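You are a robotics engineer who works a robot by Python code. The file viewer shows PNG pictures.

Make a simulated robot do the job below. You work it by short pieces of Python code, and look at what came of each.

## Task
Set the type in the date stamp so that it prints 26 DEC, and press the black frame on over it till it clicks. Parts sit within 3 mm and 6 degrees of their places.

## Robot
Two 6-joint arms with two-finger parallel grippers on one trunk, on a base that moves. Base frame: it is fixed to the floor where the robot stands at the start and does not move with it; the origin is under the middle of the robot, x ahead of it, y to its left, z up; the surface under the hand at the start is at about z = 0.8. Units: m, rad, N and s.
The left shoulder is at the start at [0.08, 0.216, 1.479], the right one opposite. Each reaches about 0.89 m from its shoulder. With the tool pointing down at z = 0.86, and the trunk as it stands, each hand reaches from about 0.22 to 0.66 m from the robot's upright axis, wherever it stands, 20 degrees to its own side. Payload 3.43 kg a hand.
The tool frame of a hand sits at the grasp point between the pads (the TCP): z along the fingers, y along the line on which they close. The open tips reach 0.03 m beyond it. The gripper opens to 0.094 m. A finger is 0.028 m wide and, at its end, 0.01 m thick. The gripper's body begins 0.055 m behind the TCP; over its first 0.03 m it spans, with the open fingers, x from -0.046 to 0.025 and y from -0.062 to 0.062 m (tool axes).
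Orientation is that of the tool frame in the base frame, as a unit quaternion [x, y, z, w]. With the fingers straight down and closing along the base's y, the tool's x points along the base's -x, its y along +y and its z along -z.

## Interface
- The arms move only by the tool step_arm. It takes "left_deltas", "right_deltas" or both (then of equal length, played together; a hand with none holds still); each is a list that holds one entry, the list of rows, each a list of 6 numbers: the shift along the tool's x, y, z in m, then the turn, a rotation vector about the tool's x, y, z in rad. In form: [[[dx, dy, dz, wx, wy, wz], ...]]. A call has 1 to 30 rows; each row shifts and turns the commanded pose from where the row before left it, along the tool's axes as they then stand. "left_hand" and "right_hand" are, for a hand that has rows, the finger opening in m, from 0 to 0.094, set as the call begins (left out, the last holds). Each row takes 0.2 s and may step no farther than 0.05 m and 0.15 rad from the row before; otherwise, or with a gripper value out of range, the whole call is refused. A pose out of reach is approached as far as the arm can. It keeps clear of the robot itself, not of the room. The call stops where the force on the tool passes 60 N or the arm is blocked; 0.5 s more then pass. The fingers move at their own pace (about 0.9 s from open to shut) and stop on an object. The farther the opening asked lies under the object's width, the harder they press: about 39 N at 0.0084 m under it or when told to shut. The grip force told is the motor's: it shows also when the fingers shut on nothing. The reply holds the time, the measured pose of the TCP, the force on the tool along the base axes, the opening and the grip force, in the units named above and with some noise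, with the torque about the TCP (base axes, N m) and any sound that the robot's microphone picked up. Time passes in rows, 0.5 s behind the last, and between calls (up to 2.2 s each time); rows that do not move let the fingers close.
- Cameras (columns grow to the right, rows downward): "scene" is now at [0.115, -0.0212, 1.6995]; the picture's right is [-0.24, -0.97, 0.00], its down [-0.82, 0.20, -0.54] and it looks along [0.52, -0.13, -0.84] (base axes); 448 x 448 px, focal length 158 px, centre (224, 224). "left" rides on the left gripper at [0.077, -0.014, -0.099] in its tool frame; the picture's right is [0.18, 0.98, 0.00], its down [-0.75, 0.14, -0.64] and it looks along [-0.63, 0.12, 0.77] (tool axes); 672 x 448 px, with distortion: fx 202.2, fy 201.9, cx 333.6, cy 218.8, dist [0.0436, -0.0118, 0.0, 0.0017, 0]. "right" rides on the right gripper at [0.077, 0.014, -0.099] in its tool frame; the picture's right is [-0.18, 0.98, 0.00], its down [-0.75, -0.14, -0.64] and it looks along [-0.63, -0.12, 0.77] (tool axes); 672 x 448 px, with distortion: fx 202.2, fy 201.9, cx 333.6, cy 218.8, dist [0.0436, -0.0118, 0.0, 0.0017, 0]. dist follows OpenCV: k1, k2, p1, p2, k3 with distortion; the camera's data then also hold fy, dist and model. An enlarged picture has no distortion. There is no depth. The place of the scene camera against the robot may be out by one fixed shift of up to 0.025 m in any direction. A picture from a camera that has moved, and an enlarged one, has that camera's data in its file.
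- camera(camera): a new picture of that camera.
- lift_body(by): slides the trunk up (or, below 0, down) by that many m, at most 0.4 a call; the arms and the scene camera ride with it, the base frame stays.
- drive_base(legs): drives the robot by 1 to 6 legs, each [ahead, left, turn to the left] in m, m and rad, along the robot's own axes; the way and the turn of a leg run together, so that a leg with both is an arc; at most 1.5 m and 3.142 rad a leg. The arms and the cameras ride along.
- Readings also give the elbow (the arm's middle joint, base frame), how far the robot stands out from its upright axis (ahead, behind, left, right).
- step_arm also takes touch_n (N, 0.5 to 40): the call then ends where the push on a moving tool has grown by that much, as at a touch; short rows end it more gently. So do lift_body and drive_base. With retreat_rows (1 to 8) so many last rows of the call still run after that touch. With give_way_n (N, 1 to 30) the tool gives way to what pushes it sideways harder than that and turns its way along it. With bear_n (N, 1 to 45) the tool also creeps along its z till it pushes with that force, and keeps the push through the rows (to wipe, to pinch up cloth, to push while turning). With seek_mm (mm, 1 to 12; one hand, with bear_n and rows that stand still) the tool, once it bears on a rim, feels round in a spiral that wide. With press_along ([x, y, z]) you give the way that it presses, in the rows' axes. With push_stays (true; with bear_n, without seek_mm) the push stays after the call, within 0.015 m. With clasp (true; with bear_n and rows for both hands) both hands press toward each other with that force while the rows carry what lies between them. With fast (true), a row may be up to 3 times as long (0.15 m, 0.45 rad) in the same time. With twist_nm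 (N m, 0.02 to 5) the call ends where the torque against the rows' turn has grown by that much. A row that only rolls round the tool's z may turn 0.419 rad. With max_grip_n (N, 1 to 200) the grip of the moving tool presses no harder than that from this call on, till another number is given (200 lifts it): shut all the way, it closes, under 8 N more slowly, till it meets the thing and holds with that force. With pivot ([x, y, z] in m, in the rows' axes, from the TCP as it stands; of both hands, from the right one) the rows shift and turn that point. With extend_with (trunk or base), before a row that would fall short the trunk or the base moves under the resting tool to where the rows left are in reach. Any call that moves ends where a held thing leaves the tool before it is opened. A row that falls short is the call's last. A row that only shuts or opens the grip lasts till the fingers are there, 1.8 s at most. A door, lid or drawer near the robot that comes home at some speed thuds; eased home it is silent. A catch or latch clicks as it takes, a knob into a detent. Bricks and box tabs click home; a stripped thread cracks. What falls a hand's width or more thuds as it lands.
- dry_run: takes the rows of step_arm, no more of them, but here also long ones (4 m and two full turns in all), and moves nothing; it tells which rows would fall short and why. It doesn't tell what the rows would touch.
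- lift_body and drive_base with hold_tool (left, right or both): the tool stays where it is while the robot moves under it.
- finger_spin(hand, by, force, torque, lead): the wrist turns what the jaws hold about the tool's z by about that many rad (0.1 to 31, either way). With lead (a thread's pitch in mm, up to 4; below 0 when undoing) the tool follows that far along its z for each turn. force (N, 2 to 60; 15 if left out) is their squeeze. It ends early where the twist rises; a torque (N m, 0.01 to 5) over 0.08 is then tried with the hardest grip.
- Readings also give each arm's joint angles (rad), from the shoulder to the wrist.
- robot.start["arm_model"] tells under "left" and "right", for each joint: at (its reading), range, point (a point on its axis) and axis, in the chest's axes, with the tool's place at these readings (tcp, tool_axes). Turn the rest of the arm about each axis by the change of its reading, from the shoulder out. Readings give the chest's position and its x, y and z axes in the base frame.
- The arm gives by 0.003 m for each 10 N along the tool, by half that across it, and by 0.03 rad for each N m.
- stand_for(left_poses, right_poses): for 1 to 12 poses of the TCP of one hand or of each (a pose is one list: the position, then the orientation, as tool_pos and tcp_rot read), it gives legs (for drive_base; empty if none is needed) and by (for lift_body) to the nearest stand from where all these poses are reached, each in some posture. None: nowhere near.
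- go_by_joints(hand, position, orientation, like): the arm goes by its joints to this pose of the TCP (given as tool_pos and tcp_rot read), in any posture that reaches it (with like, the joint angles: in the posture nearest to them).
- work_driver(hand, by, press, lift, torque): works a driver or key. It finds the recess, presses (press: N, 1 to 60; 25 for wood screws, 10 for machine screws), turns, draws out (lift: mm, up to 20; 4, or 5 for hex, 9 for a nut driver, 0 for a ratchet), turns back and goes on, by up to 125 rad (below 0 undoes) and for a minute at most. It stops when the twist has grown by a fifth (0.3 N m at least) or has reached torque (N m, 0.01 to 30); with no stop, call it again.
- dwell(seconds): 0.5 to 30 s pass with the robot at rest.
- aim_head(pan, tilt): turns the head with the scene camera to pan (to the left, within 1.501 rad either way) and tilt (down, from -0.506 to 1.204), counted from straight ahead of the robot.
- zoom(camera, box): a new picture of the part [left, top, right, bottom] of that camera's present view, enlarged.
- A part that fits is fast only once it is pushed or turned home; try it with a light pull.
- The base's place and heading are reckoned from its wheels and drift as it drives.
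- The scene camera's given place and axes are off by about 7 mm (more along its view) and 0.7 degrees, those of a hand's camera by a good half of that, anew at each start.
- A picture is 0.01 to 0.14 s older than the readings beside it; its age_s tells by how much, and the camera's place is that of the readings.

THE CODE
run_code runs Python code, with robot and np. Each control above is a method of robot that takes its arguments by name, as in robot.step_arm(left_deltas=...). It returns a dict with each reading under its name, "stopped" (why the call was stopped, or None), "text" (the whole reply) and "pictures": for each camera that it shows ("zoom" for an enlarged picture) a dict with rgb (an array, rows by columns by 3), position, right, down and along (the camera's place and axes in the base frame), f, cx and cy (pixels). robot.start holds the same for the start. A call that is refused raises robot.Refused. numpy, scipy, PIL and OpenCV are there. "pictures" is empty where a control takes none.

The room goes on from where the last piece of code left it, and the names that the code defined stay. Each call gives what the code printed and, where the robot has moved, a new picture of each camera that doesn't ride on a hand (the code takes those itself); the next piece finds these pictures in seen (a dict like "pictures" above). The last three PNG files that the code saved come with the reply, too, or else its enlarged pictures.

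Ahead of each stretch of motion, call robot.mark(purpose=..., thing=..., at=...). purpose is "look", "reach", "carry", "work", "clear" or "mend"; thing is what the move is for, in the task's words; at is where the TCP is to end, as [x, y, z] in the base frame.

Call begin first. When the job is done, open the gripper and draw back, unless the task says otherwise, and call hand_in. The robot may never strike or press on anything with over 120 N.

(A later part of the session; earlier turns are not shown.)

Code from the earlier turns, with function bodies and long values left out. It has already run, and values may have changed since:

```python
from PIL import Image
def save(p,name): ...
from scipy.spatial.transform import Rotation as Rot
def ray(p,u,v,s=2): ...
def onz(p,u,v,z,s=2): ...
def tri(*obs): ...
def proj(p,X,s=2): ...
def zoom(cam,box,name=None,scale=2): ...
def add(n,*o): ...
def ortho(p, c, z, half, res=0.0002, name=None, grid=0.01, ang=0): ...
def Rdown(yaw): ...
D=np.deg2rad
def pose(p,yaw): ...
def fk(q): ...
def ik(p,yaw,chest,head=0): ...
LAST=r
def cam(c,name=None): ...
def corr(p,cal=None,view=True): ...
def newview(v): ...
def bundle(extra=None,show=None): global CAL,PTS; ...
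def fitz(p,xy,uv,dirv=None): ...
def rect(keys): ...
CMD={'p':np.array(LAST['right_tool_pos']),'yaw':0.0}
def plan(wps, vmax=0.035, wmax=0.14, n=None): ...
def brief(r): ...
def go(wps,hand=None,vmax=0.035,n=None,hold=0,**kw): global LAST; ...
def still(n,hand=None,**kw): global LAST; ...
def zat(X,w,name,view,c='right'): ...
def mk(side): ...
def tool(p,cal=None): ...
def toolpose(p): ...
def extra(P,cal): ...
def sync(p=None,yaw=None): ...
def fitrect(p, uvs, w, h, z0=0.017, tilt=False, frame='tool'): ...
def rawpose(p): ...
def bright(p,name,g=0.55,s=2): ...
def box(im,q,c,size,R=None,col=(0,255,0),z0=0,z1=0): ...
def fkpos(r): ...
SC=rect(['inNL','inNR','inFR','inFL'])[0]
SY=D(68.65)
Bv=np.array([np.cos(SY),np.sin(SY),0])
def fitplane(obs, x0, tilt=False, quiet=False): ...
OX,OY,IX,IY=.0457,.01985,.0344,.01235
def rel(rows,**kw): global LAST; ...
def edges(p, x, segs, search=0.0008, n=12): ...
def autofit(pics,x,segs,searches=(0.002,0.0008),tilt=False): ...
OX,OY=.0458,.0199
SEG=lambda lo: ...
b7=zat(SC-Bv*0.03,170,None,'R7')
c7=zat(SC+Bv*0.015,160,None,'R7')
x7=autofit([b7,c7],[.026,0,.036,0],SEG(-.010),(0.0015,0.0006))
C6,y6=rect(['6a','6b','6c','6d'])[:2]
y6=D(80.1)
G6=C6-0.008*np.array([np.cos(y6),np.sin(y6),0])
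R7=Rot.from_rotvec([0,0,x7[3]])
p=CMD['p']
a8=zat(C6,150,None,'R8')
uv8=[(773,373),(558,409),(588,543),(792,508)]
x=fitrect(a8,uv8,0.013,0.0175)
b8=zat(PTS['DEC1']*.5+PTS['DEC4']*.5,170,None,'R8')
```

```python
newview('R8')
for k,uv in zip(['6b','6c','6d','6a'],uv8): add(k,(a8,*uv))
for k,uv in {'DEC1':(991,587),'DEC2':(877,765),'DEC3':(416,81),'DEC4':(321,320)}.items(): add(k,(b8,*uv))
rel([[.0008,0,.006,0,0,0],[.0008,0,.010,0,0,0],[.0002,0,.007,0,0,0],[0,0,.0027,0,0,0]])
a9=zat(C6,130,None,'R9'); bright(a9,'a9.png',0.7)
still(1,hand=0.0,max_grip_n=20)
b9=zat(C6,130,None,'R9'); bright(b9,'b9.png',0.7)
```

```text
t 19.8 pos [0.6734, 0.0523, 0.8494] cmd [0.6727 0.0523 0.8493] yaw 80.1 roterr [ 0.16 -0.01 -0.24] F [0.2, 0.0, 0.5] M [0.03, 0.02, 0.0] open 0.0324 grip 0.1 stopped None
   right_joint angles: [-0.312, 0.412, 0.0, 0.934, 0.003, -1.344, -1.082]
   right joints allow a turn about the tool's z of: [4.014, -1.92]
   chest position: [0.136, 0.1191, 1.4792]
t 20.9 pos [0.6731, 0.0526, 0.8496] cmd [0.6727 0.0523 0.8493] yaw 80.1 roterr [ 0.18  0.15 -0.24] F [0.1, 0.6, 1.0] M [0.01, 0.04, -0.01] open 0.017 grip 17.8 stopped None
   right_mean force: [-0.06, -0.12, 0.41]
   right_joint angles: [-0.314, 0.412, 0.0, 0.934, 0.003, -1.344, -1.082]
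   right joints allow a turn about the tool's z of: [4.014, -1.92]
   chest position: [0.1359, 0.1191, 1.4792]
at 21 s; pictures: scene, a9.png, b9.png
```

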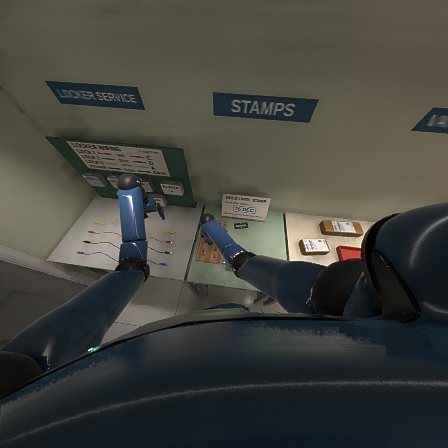

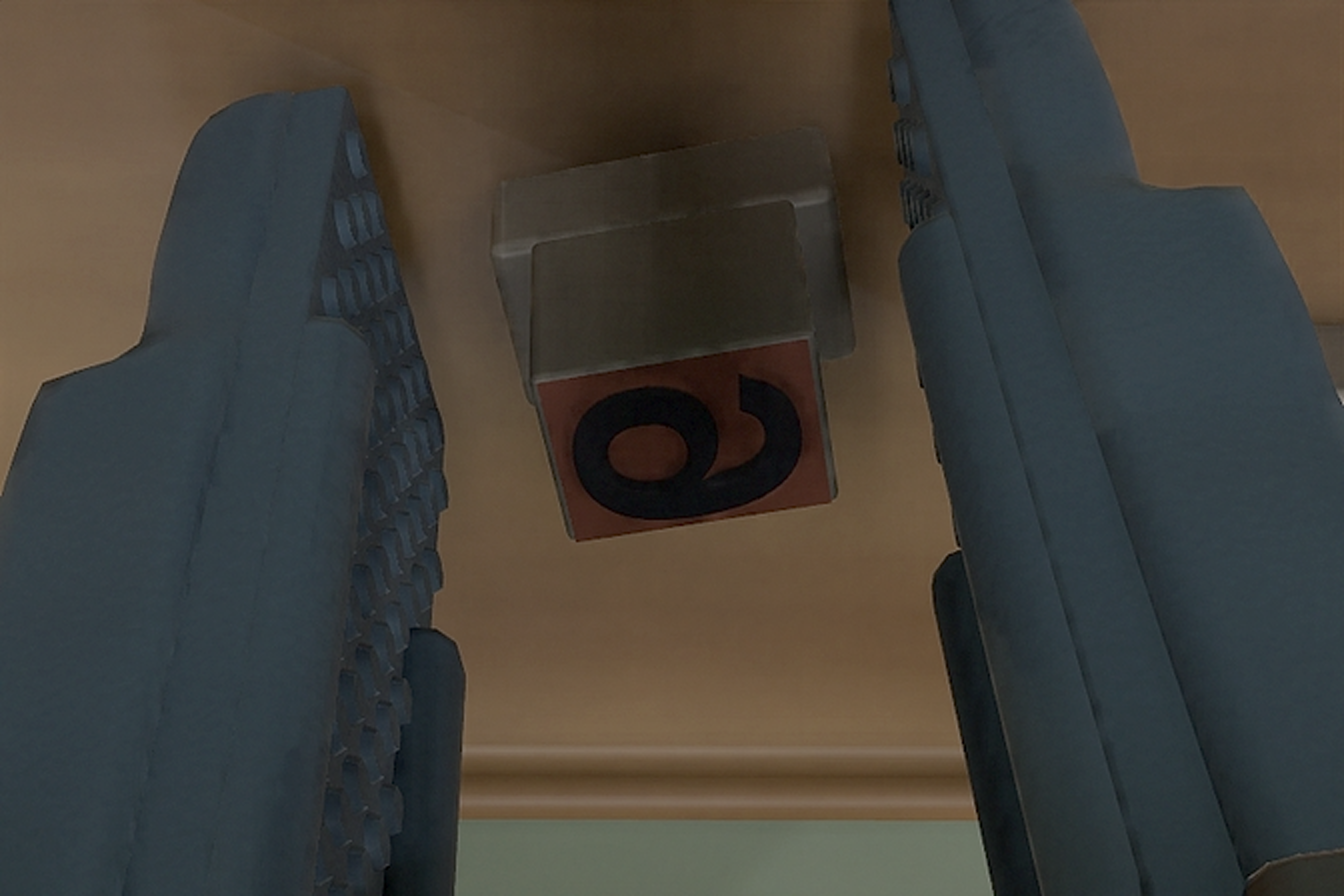

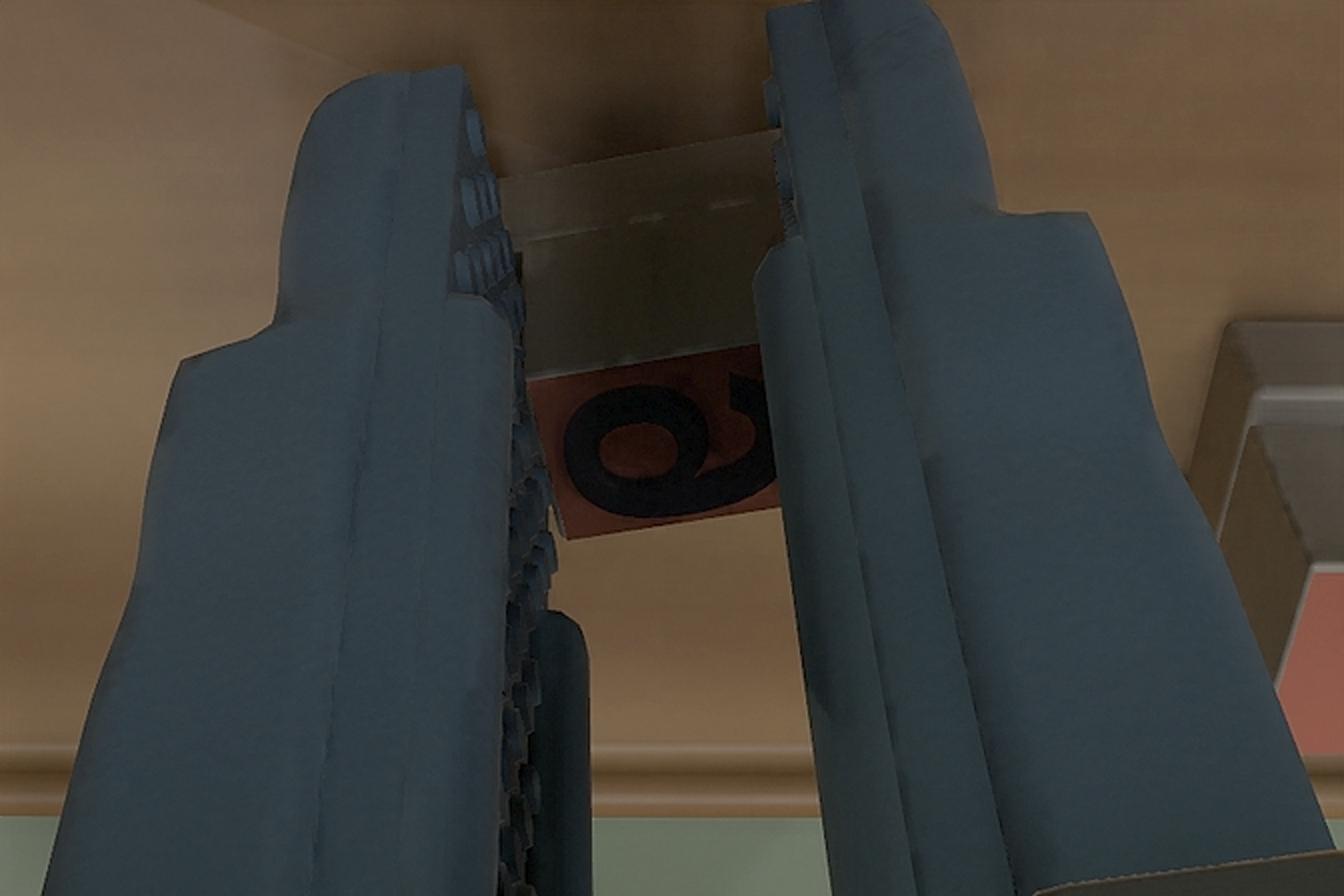

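```python
x=fitrect(a9,[(813,335),(533,381),(573,543),(838,501)],0.013,0.0175)
for uv in [(527,380),(758,343),(565,541),(780,507)]: print(onz(tool(b9),*uv,x[2]))
SCc=np.array([0.5010,-0.0841,0.8978])
T=SCc+Bv*(0.0128+x[0]); print(T)
robot.mark(purpose='carry',thing='type piece 6',at=[float(T[0]),float(T[1]),0.932])
p=CMD['p']
go([(p[0]-.002,p[1]-.002,0.888,CMD['yaw']),(0.575,-0.03,0.968,D(73)),(T[0]+0.012,T[1]+0.003,0.974,D(69)),(T[0],T[1],0.964,SY)])
b10=zat(SC-Bv*0.03,150,None,'R10'); c10=zat(SC+Bv*0.022,150,None,'R10'); bright(c10,'c10.png',0.7)
x10=autofit([b10,c10],[.0047,0,.066,0],SEG(0.0),(0.002,0.0008,0.0006))
def showfit(p,x,name='o1.png'):
    im=bright(p,None,.7)
    for s in ((2*IX,2*IY),(2*OX,2*OY)): box(im,tool(p),x[:3],s,Rot.from_rotvec([0,0,x[3]]),col=(255,0,0))
    Image.fromarray(im).save(name)
showfit(b10,x10)
```

```text
centre [-0.009   0.0006  0.0184] rot deg [-0.3912] res [ 0.5 -0.2 -0.2  0.6  0.1 -0.4 -0.3  0. ]
[-0.0024 -0.0085  0.0184]
[-0.0024  0.0059  0.0184]
[-0.0153 -0.0086  0.0184]
[-0.0152  0.0057  0.0184]
[ 0.5024 -0.0806  0.8978]
t 23.4 pos [0.5031, -0.0823, 0.9631] cmd [ 0.5024 -0.0806  0.964 ] yaw 68.65 roterr [0.19 0.13 0.16] F [0.0, 0.0, 0.2] M [-0.03, 0.02, -0.02] open 0.017 grip 17.3 stopped None
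   right_joint angles: [-0.051, -0.18, 0.0, 2.033, 0.003, -1.852, -1.148]
   right joints allow a turn about the tool's z of: [4.014, -1.745]
   chest position: [0.1361, 0.1191, 1.4792]
centre [ 4.4  -0.14 65.31] rot 0.08 {(None, 0.0199, 0): (16, -0.1, 0.03), (None, -0.0199, 0): (18, 0.09, 0.11), (0.0458, None, 0): (12, 0.42, 0.08), (0.0344, None, 0): (12, -0.42, 0.05)}
at 23 s; pictures: scene, c10.png, o1.png
```

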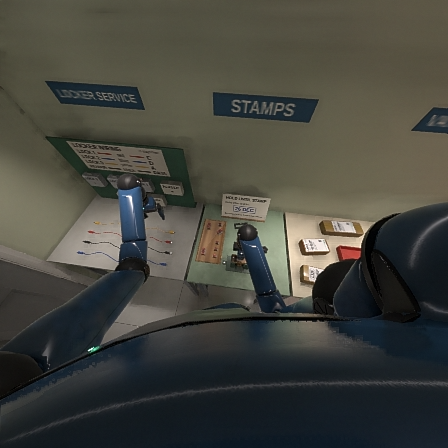

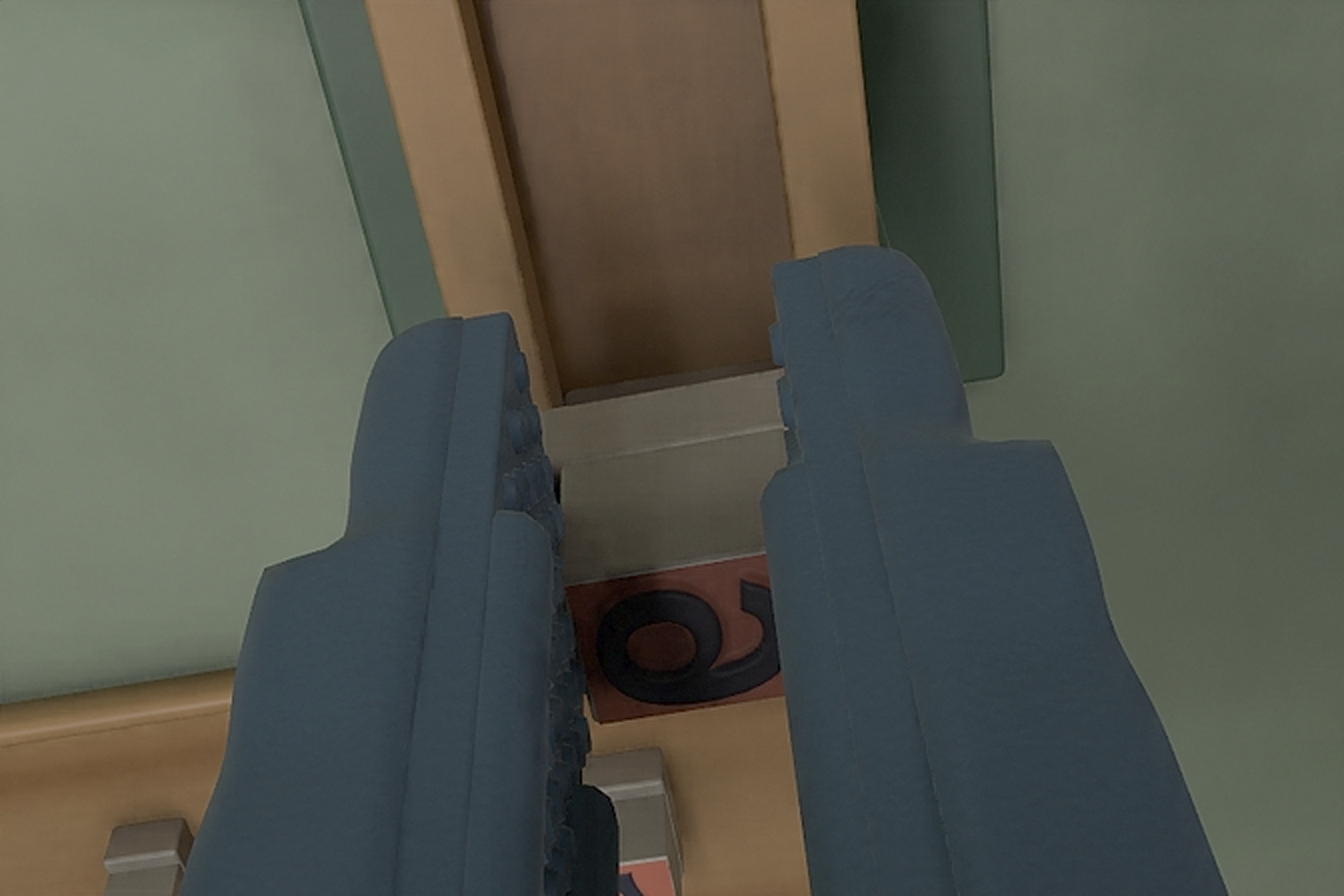

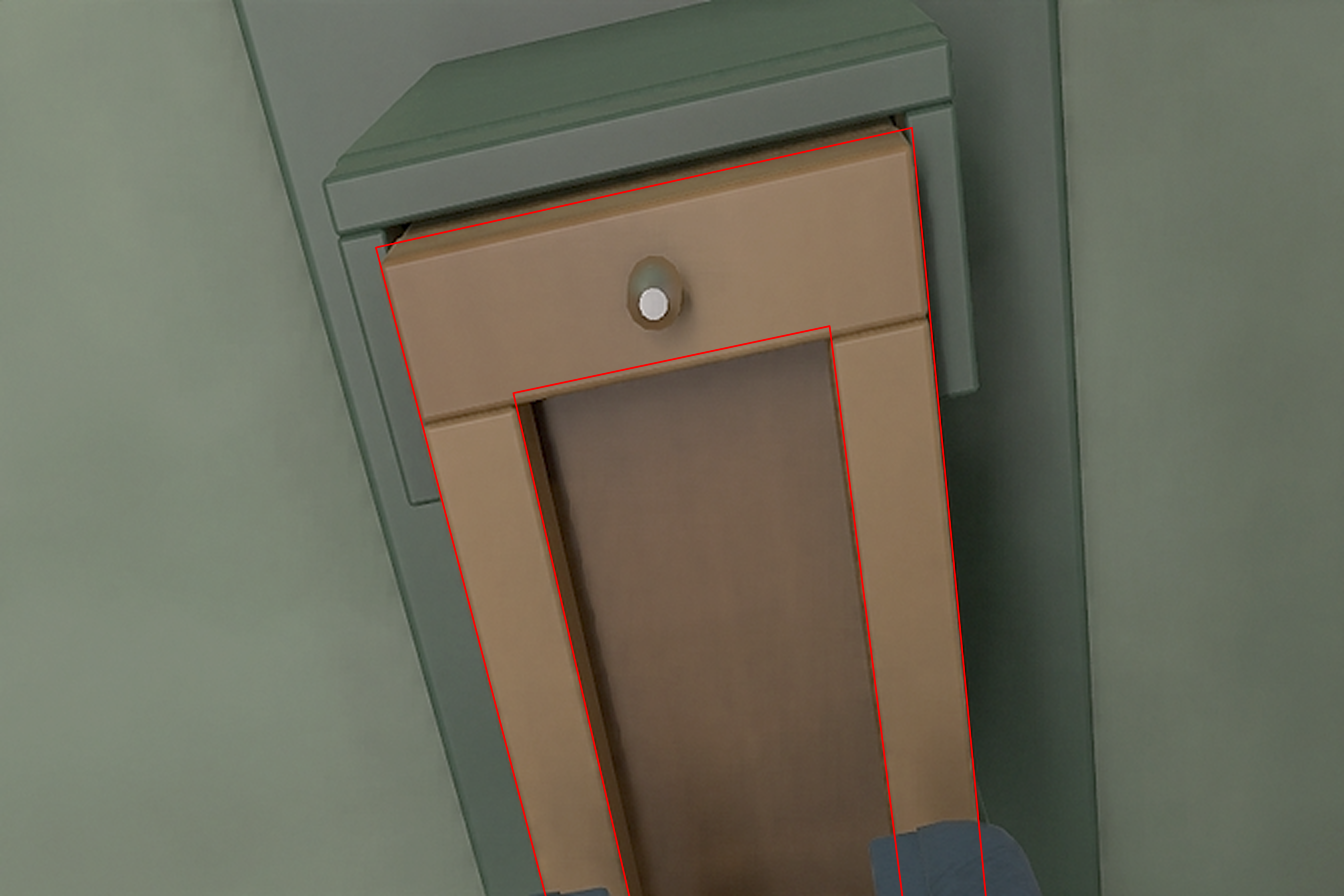

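```python
SEG=lambda lo:[('y',OY,lo,.044,0),('y',-OY,lo,.044,0),('x',IX,-.008,.010,0)]
x10=autofit([b10,c10],[.0036,0,.0655,0],SEG(-.012),(0.0008,0.0006))
q=tool(c10)
for uv in [(575,391),(770,359)]: print('2 foot',onz(q,*uv,x10[2]+.0083))
for uv in [(545,470),(795,426)]: print('2 foot in 7',onz(tool(c7),*uv,x7[2]+.0083)-x7[:3])
for uv in [(566,585),(765,553),(599,723),(784,696)]: print('6 top',onz(q,*uv,.0184))
for uv in [(545,409),(778,369)]: print('6 bottom',onz(q,*uv,.0184+.0255))
print('pin',onz(tool(b10),653,304,x10[2]-.0075)-x10[:3])
```

```text
centre [ 3.71 -0.18 65.82] rot 0.12 {(None, 0.0199, 0): (18, -0.0, 0.06), (None, -0.0199, 0): (15, 0.0, 0.09), (0.0344, None, 0): (12, -0.0, 0.13)}
2 foot [-0.0164 -0.011   0.0741]
2 foot [-0.0166  0.0087  0.0741]
2 foot in 7 [-0.0204 -0.0103  0.0083]
2 foot in 7 [-0.0204  0.011   0.0083]
6 top [-0.0024 -0.0084  0.0184]
6 top [-0.0024  0.0059  0.0184]
6 top [-0.0152 -0.0084  0.0184]
6 top [-0.0153  0.0057  0.0184]
6 bottom [-0.0018 -0.0103  0.0439]
6 bottom [-0.0019  0.009   0.0439]
pin [ 0.0402 -0.0001 -0.0075]
at 23 s; pictures: none, as the robot has not moved
```

```python
z_before=CMD['p'][2]
r=rel([[0,-.0001,.004,0,0,0]]+[[0,0,.004,0,0,0]]*3+[[-.0001,0,.003,0,0,0]]*3+[[0,0,.002,0,0,0]]*2+[[0,0,.001,0,0,0]]*4,touch_n=3)
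b11=zat(SC-Bv*0.03,170,None,'R11'); c11=zat(SC+Bv*0.018,160,None,'R11'); bright(c11,'c11.png',0.7)
x11=autofit([b11,c11],[.004,0,.035,0],SEG(.008),(0.0012,0.0006)); print(rawpose(c11)[0],fkpos(LAST))
```

```text
t 26.5 pos [0.5038, -0.0819, 0.9333] cmd [ 0.5026 -0.0803  0.931 ] yaw 68.65 roterr [0.25 0.03 0.16] F [-0.5, 0.7, 0.3] M [-0.01, 0.0, 0.01] open 0.017 grip 17.1 stopped stopped in row 13 (right hand): the force on the tool changed by as much as was asked; the commanded pose now lies on the row's line, as far along as the tool got
   right_joint angles: [-0.052, -0.188, 0.0, 1.943, 0.003, -1.754, -1.148]
   right joints allow a turn about the tool's z of: [4.014, -1.745]
   chest position: [0.1358, 0.1191, 1.4792]
   stopped in row 13 (right hand): the force on the tool changed by as much as was asked; the commanded pose now lies on the row's line, as far along as the tool got
centre [ 3.99  0.19 35.01] rot 0.39 {(None, 0.0199, 0): (15, -0.0, 0.07), (None, -0.0199, 0): (18, 0.0, 0.08), (0.0344, None, 0): (12, 0.0, 0.1)}
[ 0.503  -0.0791  0.9331] [ 0.5027 -0.0812  0.9333]
at 26 s; pictures: scene, c11.png
```

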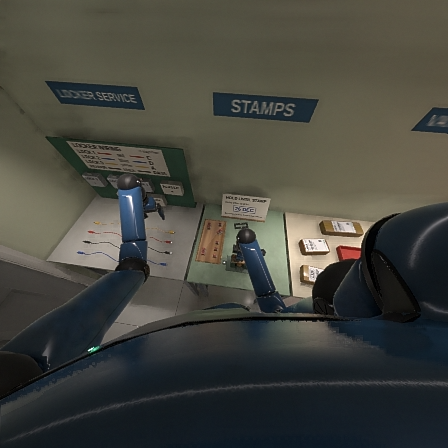

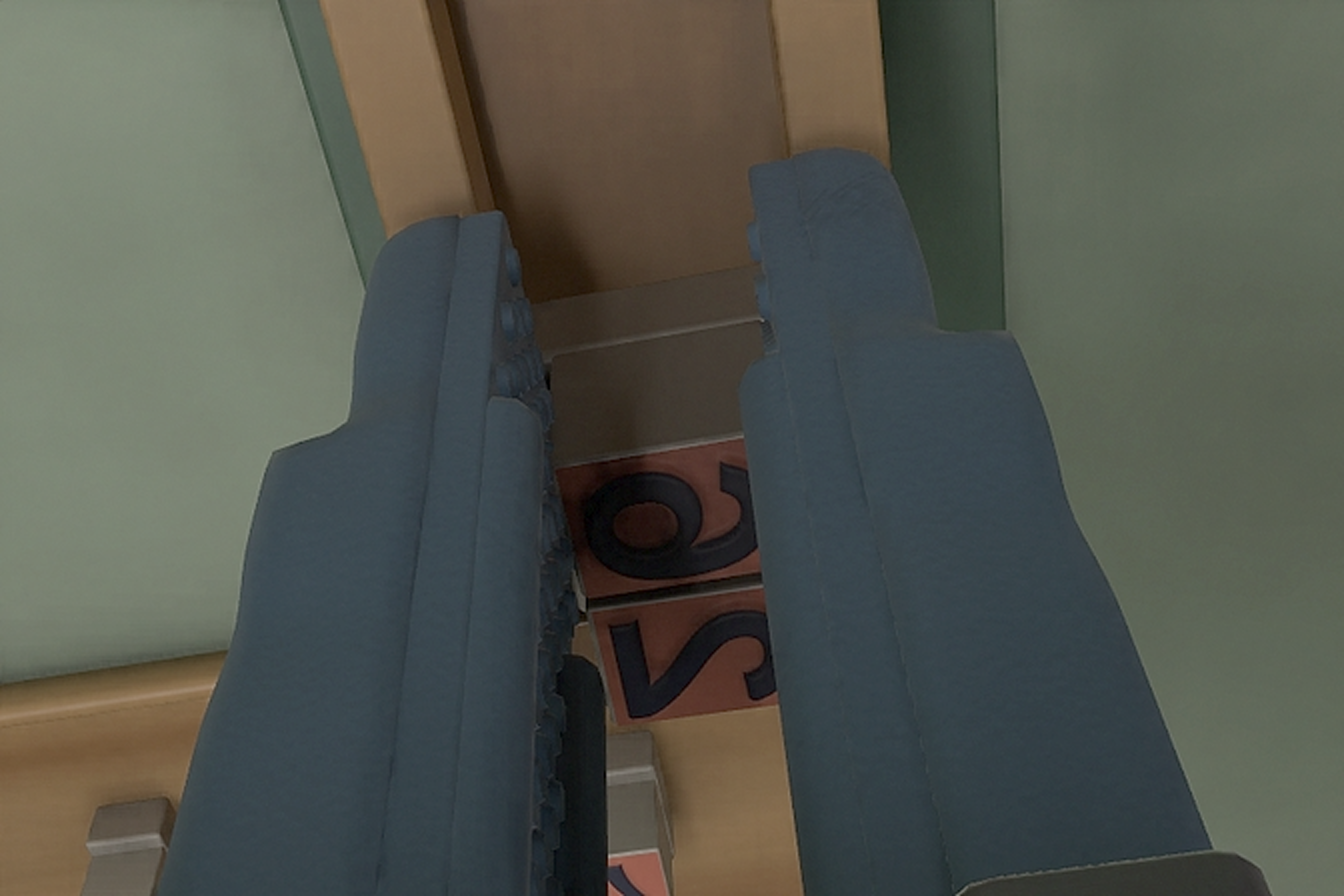

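```python
CMD['p'][2]=0.9333
rel([[-.0006,0,0,0,0,0]])
robot.mark(purpose='clear',thing='type piece 6',at=[0.503,-0.080,0.96])
still(1,hand=0.032)
b12=zat(SC-Bv*0.03,170,None,'R12'); c12=zat(SC+Bv*0.018,160,None,'R12'); bright(c12,'c12.png',0.7)
x12=autofit([b12,c12],[.0046,0,.035,0],SEG(.008),(0.0012,0.0006))
bundle(extra,show=('DEC','6','h'))
print(rect(['DEC1','DEC3','DEC4','DEC2']))
for uv in [(162,709),(4,433)]: print('8',onz(corr(b8),*uv,PTS['DEC1'][2]))
```

```text
t 26.9 pos [0.504, -0.0797, 0.9327] cmd [ 0.5028 -0.0798  0.9333] yaw 68.65 roterr [ 0.16 -0.03  0.16] F [-0.3, -1.0, 0.6] M [-0.01, -0.01, 0.02] open 0.017 grip 17.1 stopped None
   right_joint angles: [-0.056, -0.187, 0.0, 1.943, 0.002, -1.754, -1.145]
   right joints allow a turn about the tool's z of: [4.014, -1.745]
   chest position: [0.1358, 0.119, 1.4792]
t 27.7 pos [0.5043, -0.0796, 0.9324] cmd [ 0.5028 -0.0798  0.9333] yaw 68.65 roterr [0.19 0.13 0.16] F [0.2, -0.2, 0.3] M [-0.01, 0.01, -0.03] open 0.0322 grip 0.0 stopped None
   right_mean force: [0.03, -0.45, 0.43]
   right_joint angles: [-0.056, -0.187, 0.0, 1.941, 0.002, -1.754, -1.145]
   right joints allow a turn about the tool's z of: [4.014, -1.745]
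   chest position: [0.1361, 0.1191, 1.4792]
centre [ 4.9   0.47 34.75] rot 0.34 {(None, 0.0199, 0): (15, -0.0, 0.08), (None, -0.0199, 0): (17, 0.0, 0.08), (0.0344, None, 0): (12, -0.0, 0.12)}
scene [ 0.0173  0.0059 -0.0041 -0.0001  0.008  -0.0116] [0.0028 0.0029 0.0022 0.003  0.0029 0.0019]
left [-0.     -0.0018  0.0039  0.001   0.0018 -0.0075] [0.0004 0.0004 0.0007 0.0029 0.0022 0.0015]
right [-0.0056  0.0011  0.0121  0.009   0.0009  0.0038] [0.0003 0.0002 0.0006 0.0014 0.0015 0.0013]
odo [-0.0013 -0.0013  0.0001  0.0006 -0.0001  0.0007] [0.0007 0.0009 0.0004 0.0009 0.0008 0.0013]
R0 [ 0.0002 -0.0002  0.0001  0.0004  0.0002 -0.0004] [0.0005 0.0005 0.0004 0.0009 0.0009 0.0009]
L0 [-0.0002  0.0002  0.0001  0.0003  0.     -0.0001] [0.0005 0.0005 0.0005 0.001  0.001  0.001 ]
R1 [ 0.0001 -0.0002 -0.0002 -0.0007 -0.0003  0.0008] [0.0003 0.0003 0.0003 0.0009 0.0009 0.0008]
R2 [ 0.0004  0.0006  0.0007  0.0004 -0.0003 -0.0003] [0.0003 0.0003 0.0003 0.001  0.001  0.0009]
R3 [-0.     -0.0008 -0.0001 -0.0003  0.0001 -0.0002] [0.0003 0.0003 0.0004 0.001  0.001  0.001 ]
R5 [-0.0002  0.0006 -0.0003  0.0001  0.0002  0.0002] [0.0003 0.0004 0.0004 0.0009 0.0009 0.0009]
R8 [-0.0002 -0.0002 -0.0001 -0.0001  0.0002 -0.    ] [0.0003 0.0004 0.0003 0.001  0.001  0.0009]
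DEC1 [ 0.7169 -0.0084  0.8312] [0.0004 0.0003 0.0006] [('S0', -5.3, -1.4), ('L0', 0.5, 0.6), ('R1', 0.9, -1.0), ('R2', -0.6, 0.2), ('R3', -0.8, -0.1), ('R8', -0.5, 0.5)]
DEC2 [ 0.733  -0.0015  0.8312] [0.0005 0.0003 0.0007] [('S0', -2.7, -10.1), ('L0', 2.5, 0.6), ('R1', 1.1, 0.2), ('R8', 0.1, -1.3)]
DEC3 [ 0.7321 -0.0442  0.8312] [0.0004 0.0004 0.0007] [('S0', -0.4, 0.3), ('L0', -1.1, -2.4), ('R1', 0.2, 0.5), ('R8', -0.2, 0.4)]
DEC4 [ 0.7482 -0.0375  0.8313] [0.0005 0.0004 0.0007] [('S0', -3.8, -4.7), ('L0', 1.2, 0.6), ('R1', -1.1, 0.0), ('R8', 0.3, -0.3)]
6a [0.6668 0.0699 0.8312] [0.0004 0.0003 0.0006] [('S0', 1.3, 5.7), ('L0', -0.6, 0.5), ('R2', -0.4, -0.9), ('R8', -1.0, 0.2)]
6b [0.6645 0.0572 0.8313] [0.0004 0.0003 0.0006] [('S0', 1.5, 4.9), ('L0', -0.6, -1.1), ('R2', 1.1, -0.2), ('R8', -0.4, -0.4)]
6c [0.6819 0.0541 0.8311] [0.0004 0.0003 0.0006] [('S0', 0.1, -0.3), ('L0', -2.2, -2.1), ('R2', 1.9, 0.5), ('R8', 0.4, -0.1)]
6d [0.6841 0.0671 0.8311] [0.0004 0.0003 0.0006] [('S0', -0.8, 0.9), ('L0', -0.5, 0.9), ('R2', -0.0, 1.3), ('R8', 2.0, 0.6)]
hL [ 0.7571 -0.1322  0.8092] [0.0007 0.0006 0.0009] [('R1', 0.6, 0.3), ('S0', 0.6, 0.3), ('L0', -0.4, -0.2)]
hR [ 0.7468 -0.2124  0.8092] [0.0008 0.0007 0.0009] [('R1', 0.7, 0.3), ('S0', 0.3, 0.9), ('L0', -0.4, -0.0)]
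hoNL [ 0.498  -0.0281  0.8871] [0.0004 0.0004 0.0007] [('R0', -0.7, 0.6), ('S0', -0.6, 0.2), ('R1', 0.7, -0.7)]
(array([ 0.7326, -0.0229,  0.8312]), np.float64(113.01048756787816), np.float64(23.068425783497293), np.float64(0.038971032870739344), np.float64(0.01745683331020233))
8 [ 0.781  -0.0241  0.8312]
8 [ 0.7744 -0.0406  0.8312]
at 28 s; pictures: scene, c12.png
```

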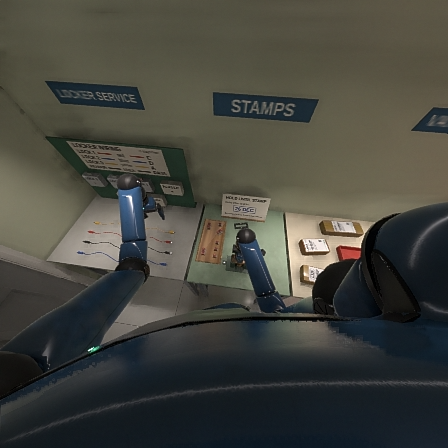

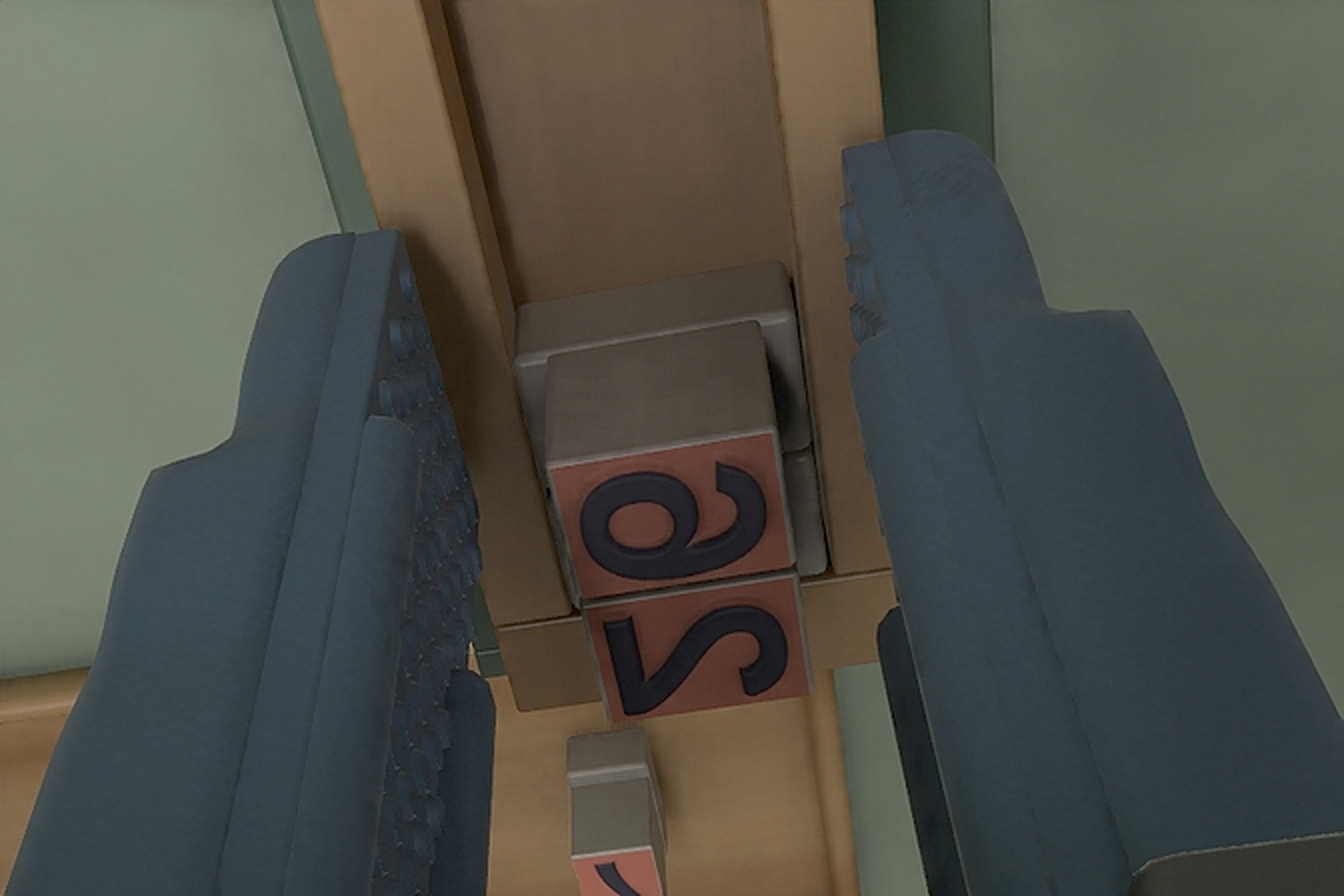

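```python
x=fitrect(c12,[(777,429),(547,468),(580,600),(797,566)],0.013,0.0175)
R12=Rot.from_rotvec([0,0,x12[3]]); print('6 in stamp',R12.inv().apply(x[:3]-x12[:3]))
for uv in [(497,625),(880,570),(518,712),(870,664)]: print(R12.inv().apply(onz(tool(c12),*uv,x12[2])-x12[:3]))
CD=np.array([0.7326,-0.0229,0.8312]); yD=D(113.0); G=CD[:2]-[0.0004,0.001]
p=CMD['p']
wp=[(p[0]+.001,p[1],0.957,CMD['yaw']),(0.58,-0.06,0.963,D(83)),(G[0]-0.01,G[1]-0.002,0.905,D(111)),(G[0],G[1],0.875,yD)]
t=robot.dry_run(right_deltas=[plan(wp+[(G[0],G[1],0.848,yD)])[0]])['text']; print(t)
if 'every row' in t:
    robot.mark(purpose='reach',thing='type piece DEC',at=[float(G[0]),float(G[1]),0.850])
    go(wp)
    a13=zat(CD,150,None,'R13'); bright(a13,'a13.png',0.7); print(rawpose(a13)[0],fkpos(LAST))
```

```text
centre [-0.0082  0.0004  0.0174] rot deg [-0.4074] res [ 0.1  0.4 -0.3 -0.1  0.1 -0.1  0.1 -0.2]
6 in stamp [-0.0132  0.     -0.0173]
[-0.0348 -0.0193 -0.    ]
[-0.0349  0.0167 -0.    ]
[-0.046  -0.0196 -0.    ]
[-0.0462  0.015  -0.    ]
every row is in reach
t 30.4 pos [0.732, -0.0237, 0.8739] cmd [ 0.7322 -0.0239  0.875 ] yaw 113.0 roterr [ 0.1  -0.06 -0.16] F [0.3, 0.6, 1.0] M [0.0, 0.0, 0.01] open 0.0322 grip 0.2 stopped None
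   right_joint angles: [-0.138, 0.55, 0.0, 0.785, 0.002, -1.335, -1.834]
   right joints allow a turn about the tool's z of: [4.712, -1.047]
   chest position: [0.1363, 0.1191, 1.4792]
[ 0.7327 -0.0238  0.8753] [ 0.7317 -0.025   0.8744]
at 30 s; pictures: scene, a13.png
```

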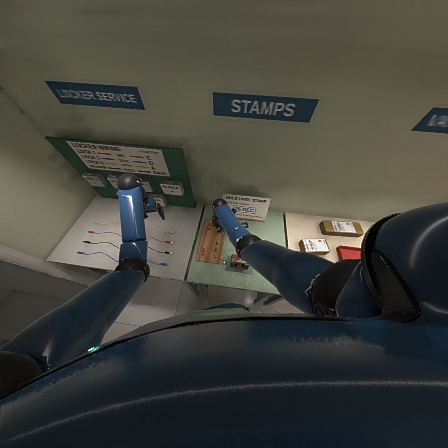

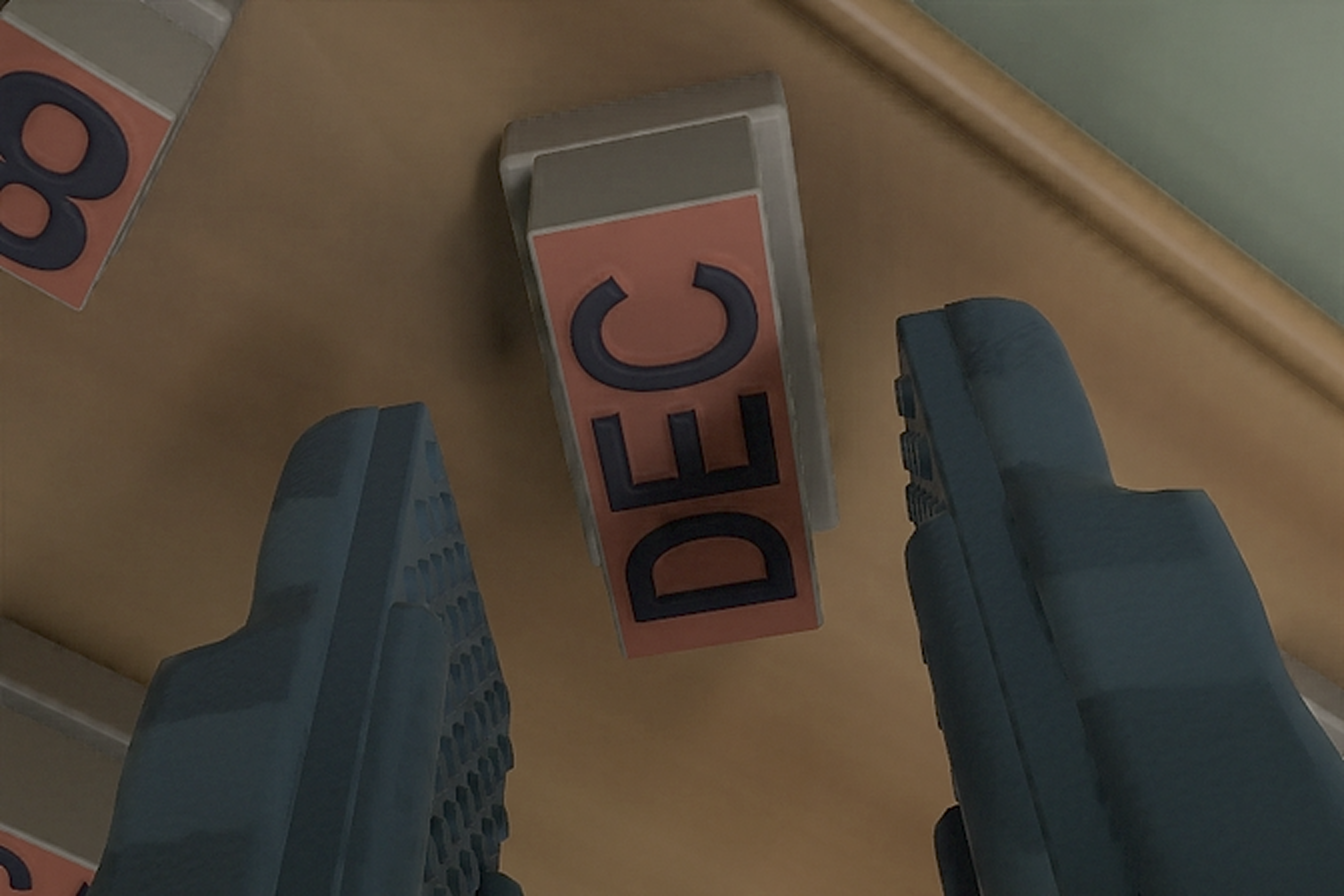

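```python
uv13=[(761,189),(528,234),(624,660),(823,626)]
x=fitrect(a13,uv13,0.039,0.0175)
f13=zat((PTS['hL']+PTS['hR'])/2,240,None,'R13')
newview('R13')
for k,uv in zip(['DEC3','DEC4','DEC2','DEC1'],uv13): add(k,(a13,*uv))
assert abs(x[0])<.003 and abs(x[1])<.002 and abs(x[2]-.0435)<.002
dz=x[2]-0.018
rel([[x[0]*a,x[1]*a,dz*b,0,0,x[3]*a] for a,b in ((.45,.23),(.45,.4),(.1,.27),(0,.1))])
a14=zat(CD,150,None,'R14'); bright(a14,'a14.png',0.7)
still(1,hand=0.0,max_grip_n=20)
b14=zat(CD,150,None,'R14'); bright(b14,'b14.png',0.7)
```

```text
centre [-0.0003  0.0002  0.0433] rot deg [-0.0568] res [-0.7  0.1  0.2 -0.7  1.  -0.8 -0.4  1.4]
t 31.4 pos [0.7333, -0.0237, 0.8483] cmd [ 0.7318 -0.0237  0.8497] yaw 113.06 roterr [ 0.1  -0.06 -0.21] F [0.5, -0.4, 0.1] M [-0.01, -0.01, 0.0] open 0.0322 grip 0.0 stopped None
   right_joint angles: [-0.138, 0.609, 0.0, 0.592, 0.003, -1.201, -1.833]
   right joints allow a turn about the tool's z of: [4.712, -1.047]
   chest position: [0.1361, 0.1191, 1.4792]
t 32.8 pos [0.7339, -0.0231, 0.8489] cmd [ 0.7318 -0.0237  0.8497] yaw 113.06 roterr [ 0.06  0.1  -0.21] F [-0.2, 0.2, 1.1] M [0.0, 0.02, 0.01] open 0.017 grip 17.3 stopped None
   right_mean force: [0.05, 0.09, 0.44]
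   right_joint angles: [-0.138, 0.614, 0.0, 0.583, 0.003, -1.199, -1.833]
   right joints allow a turn about the tool's z of: [4.712, -1.047]
   chest position: [0.1359, 0.1192, 1.4792]
at 33 s; pictures: scene, a14.png, b14.png
```

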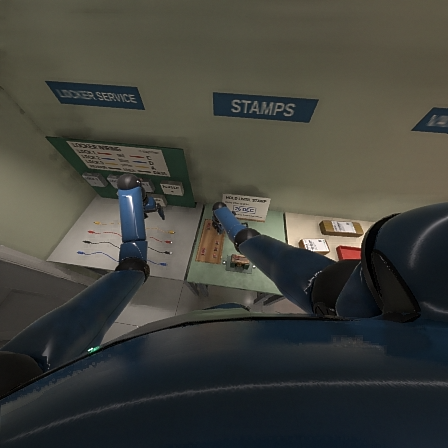

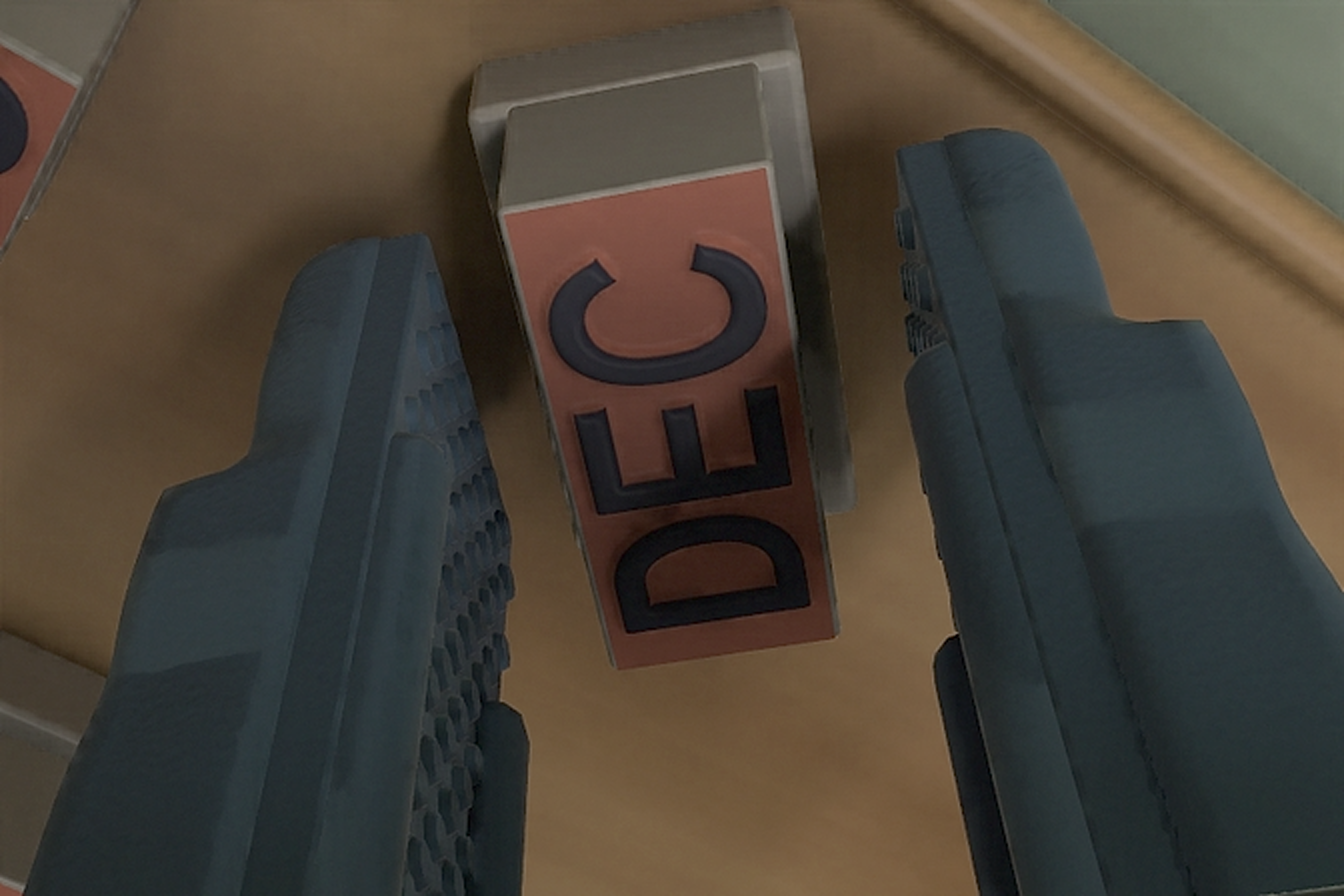

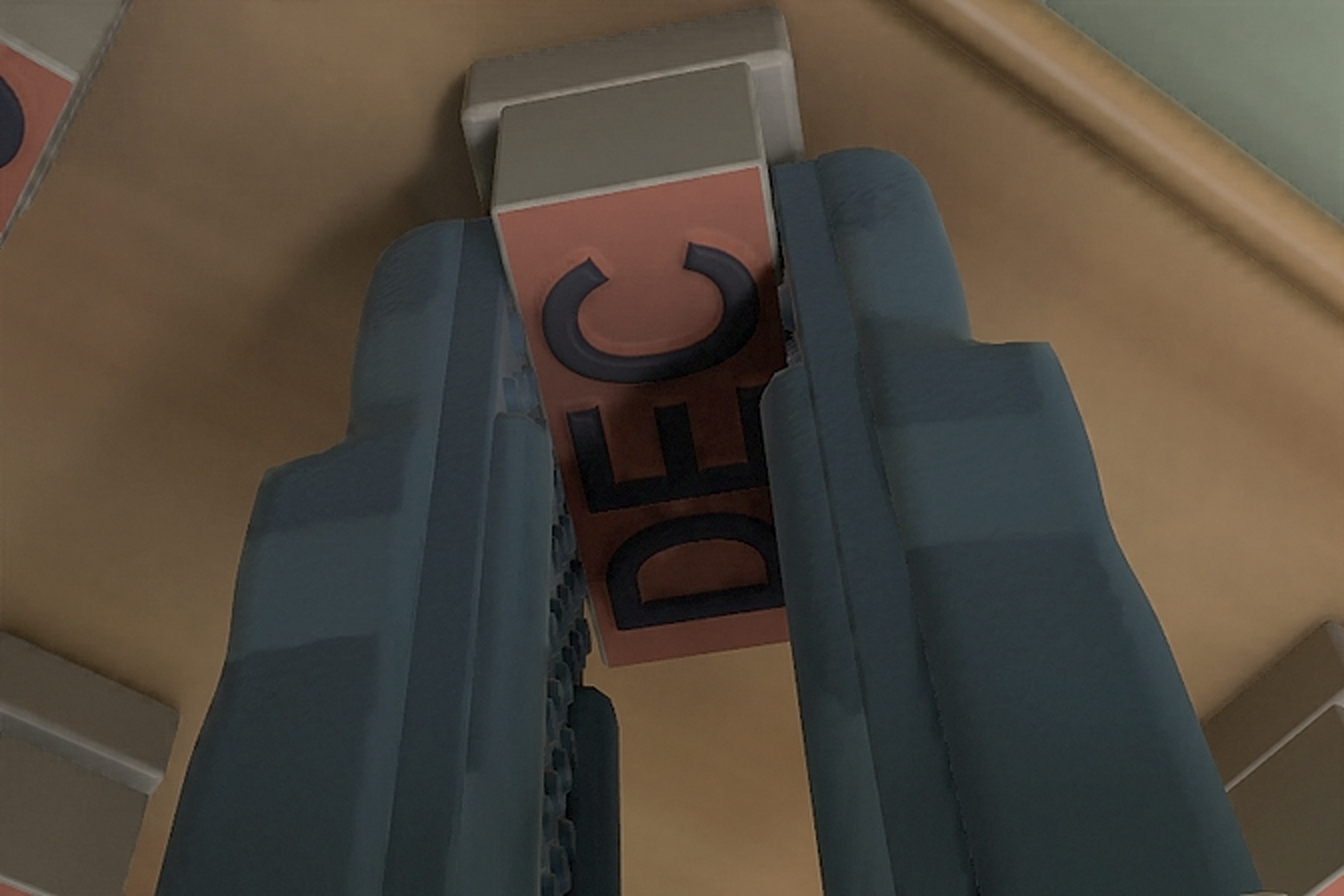

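```python
fitrect(a14,[(772,161),(499,210),(614,671),(839,637)],0.039,0.0175)
xD=fitrect(b14,[(765,160),(492,209),(606,668),None],0.039,0.0175)
T=SCc+Bv*(-0.0139+xD[0]); print(T)
robot.mark(purpose='carry',thing='type piece DEC',at=[float(T[0]),float(T[1]),0.932])
p=CMD['p']
go([(p[0]-.003,p[1]-.001,0.888,CMD['yaw']),(0.59,-0.07,0.965,D(86)),(T[0]+0.012,T[1]+0.001,0.973,D(70.5)),(T[0],T[1],0.963,SY)])
b15=zat(SC-Bv*0.028,160,None,'R15'); c15=zat(SC+Bv*0.005,170,None,'R15'); bright(c15,'c15.png',0.7); bright(b15,'b15.png',0.7)
```

```text
centre [ 0.0005 -0.0007  0.0175] rot deg [0.0881] res [-0.5  0.1  0.4 -0.2 -0.3 -0.3  0.5  0.4]
centre [0.0003 0.0001 0.0179] rot deg [-0.0279] res [-0.8 -0.2  0.9 -0.2 -0.1  0.5]
[ 0.496  -0.0968  0.8978]
t 35.5 pos [0.4957, -0.0989, 0.9614] cmd [ 0.496  -0.0968  0.963 ] yaw 68.65 roterr [ 0.06 -0.09  0.16] F [0.4, -0.4, -0.4] M [-0.02, -0.01, -0.02] open 0.017 grip 17.3 stopped None
   right_joint angles: [0.007, -0.201, 0.0, 2.047, 0.002, -1.843, -1.208]
   right joints allow a turn about the tool's z of: [4.189, -1.745]
   chest position: [0.1361, 0.119, 1.4792]
at 35 s; pictures: scene, c15.png, b15.png
```

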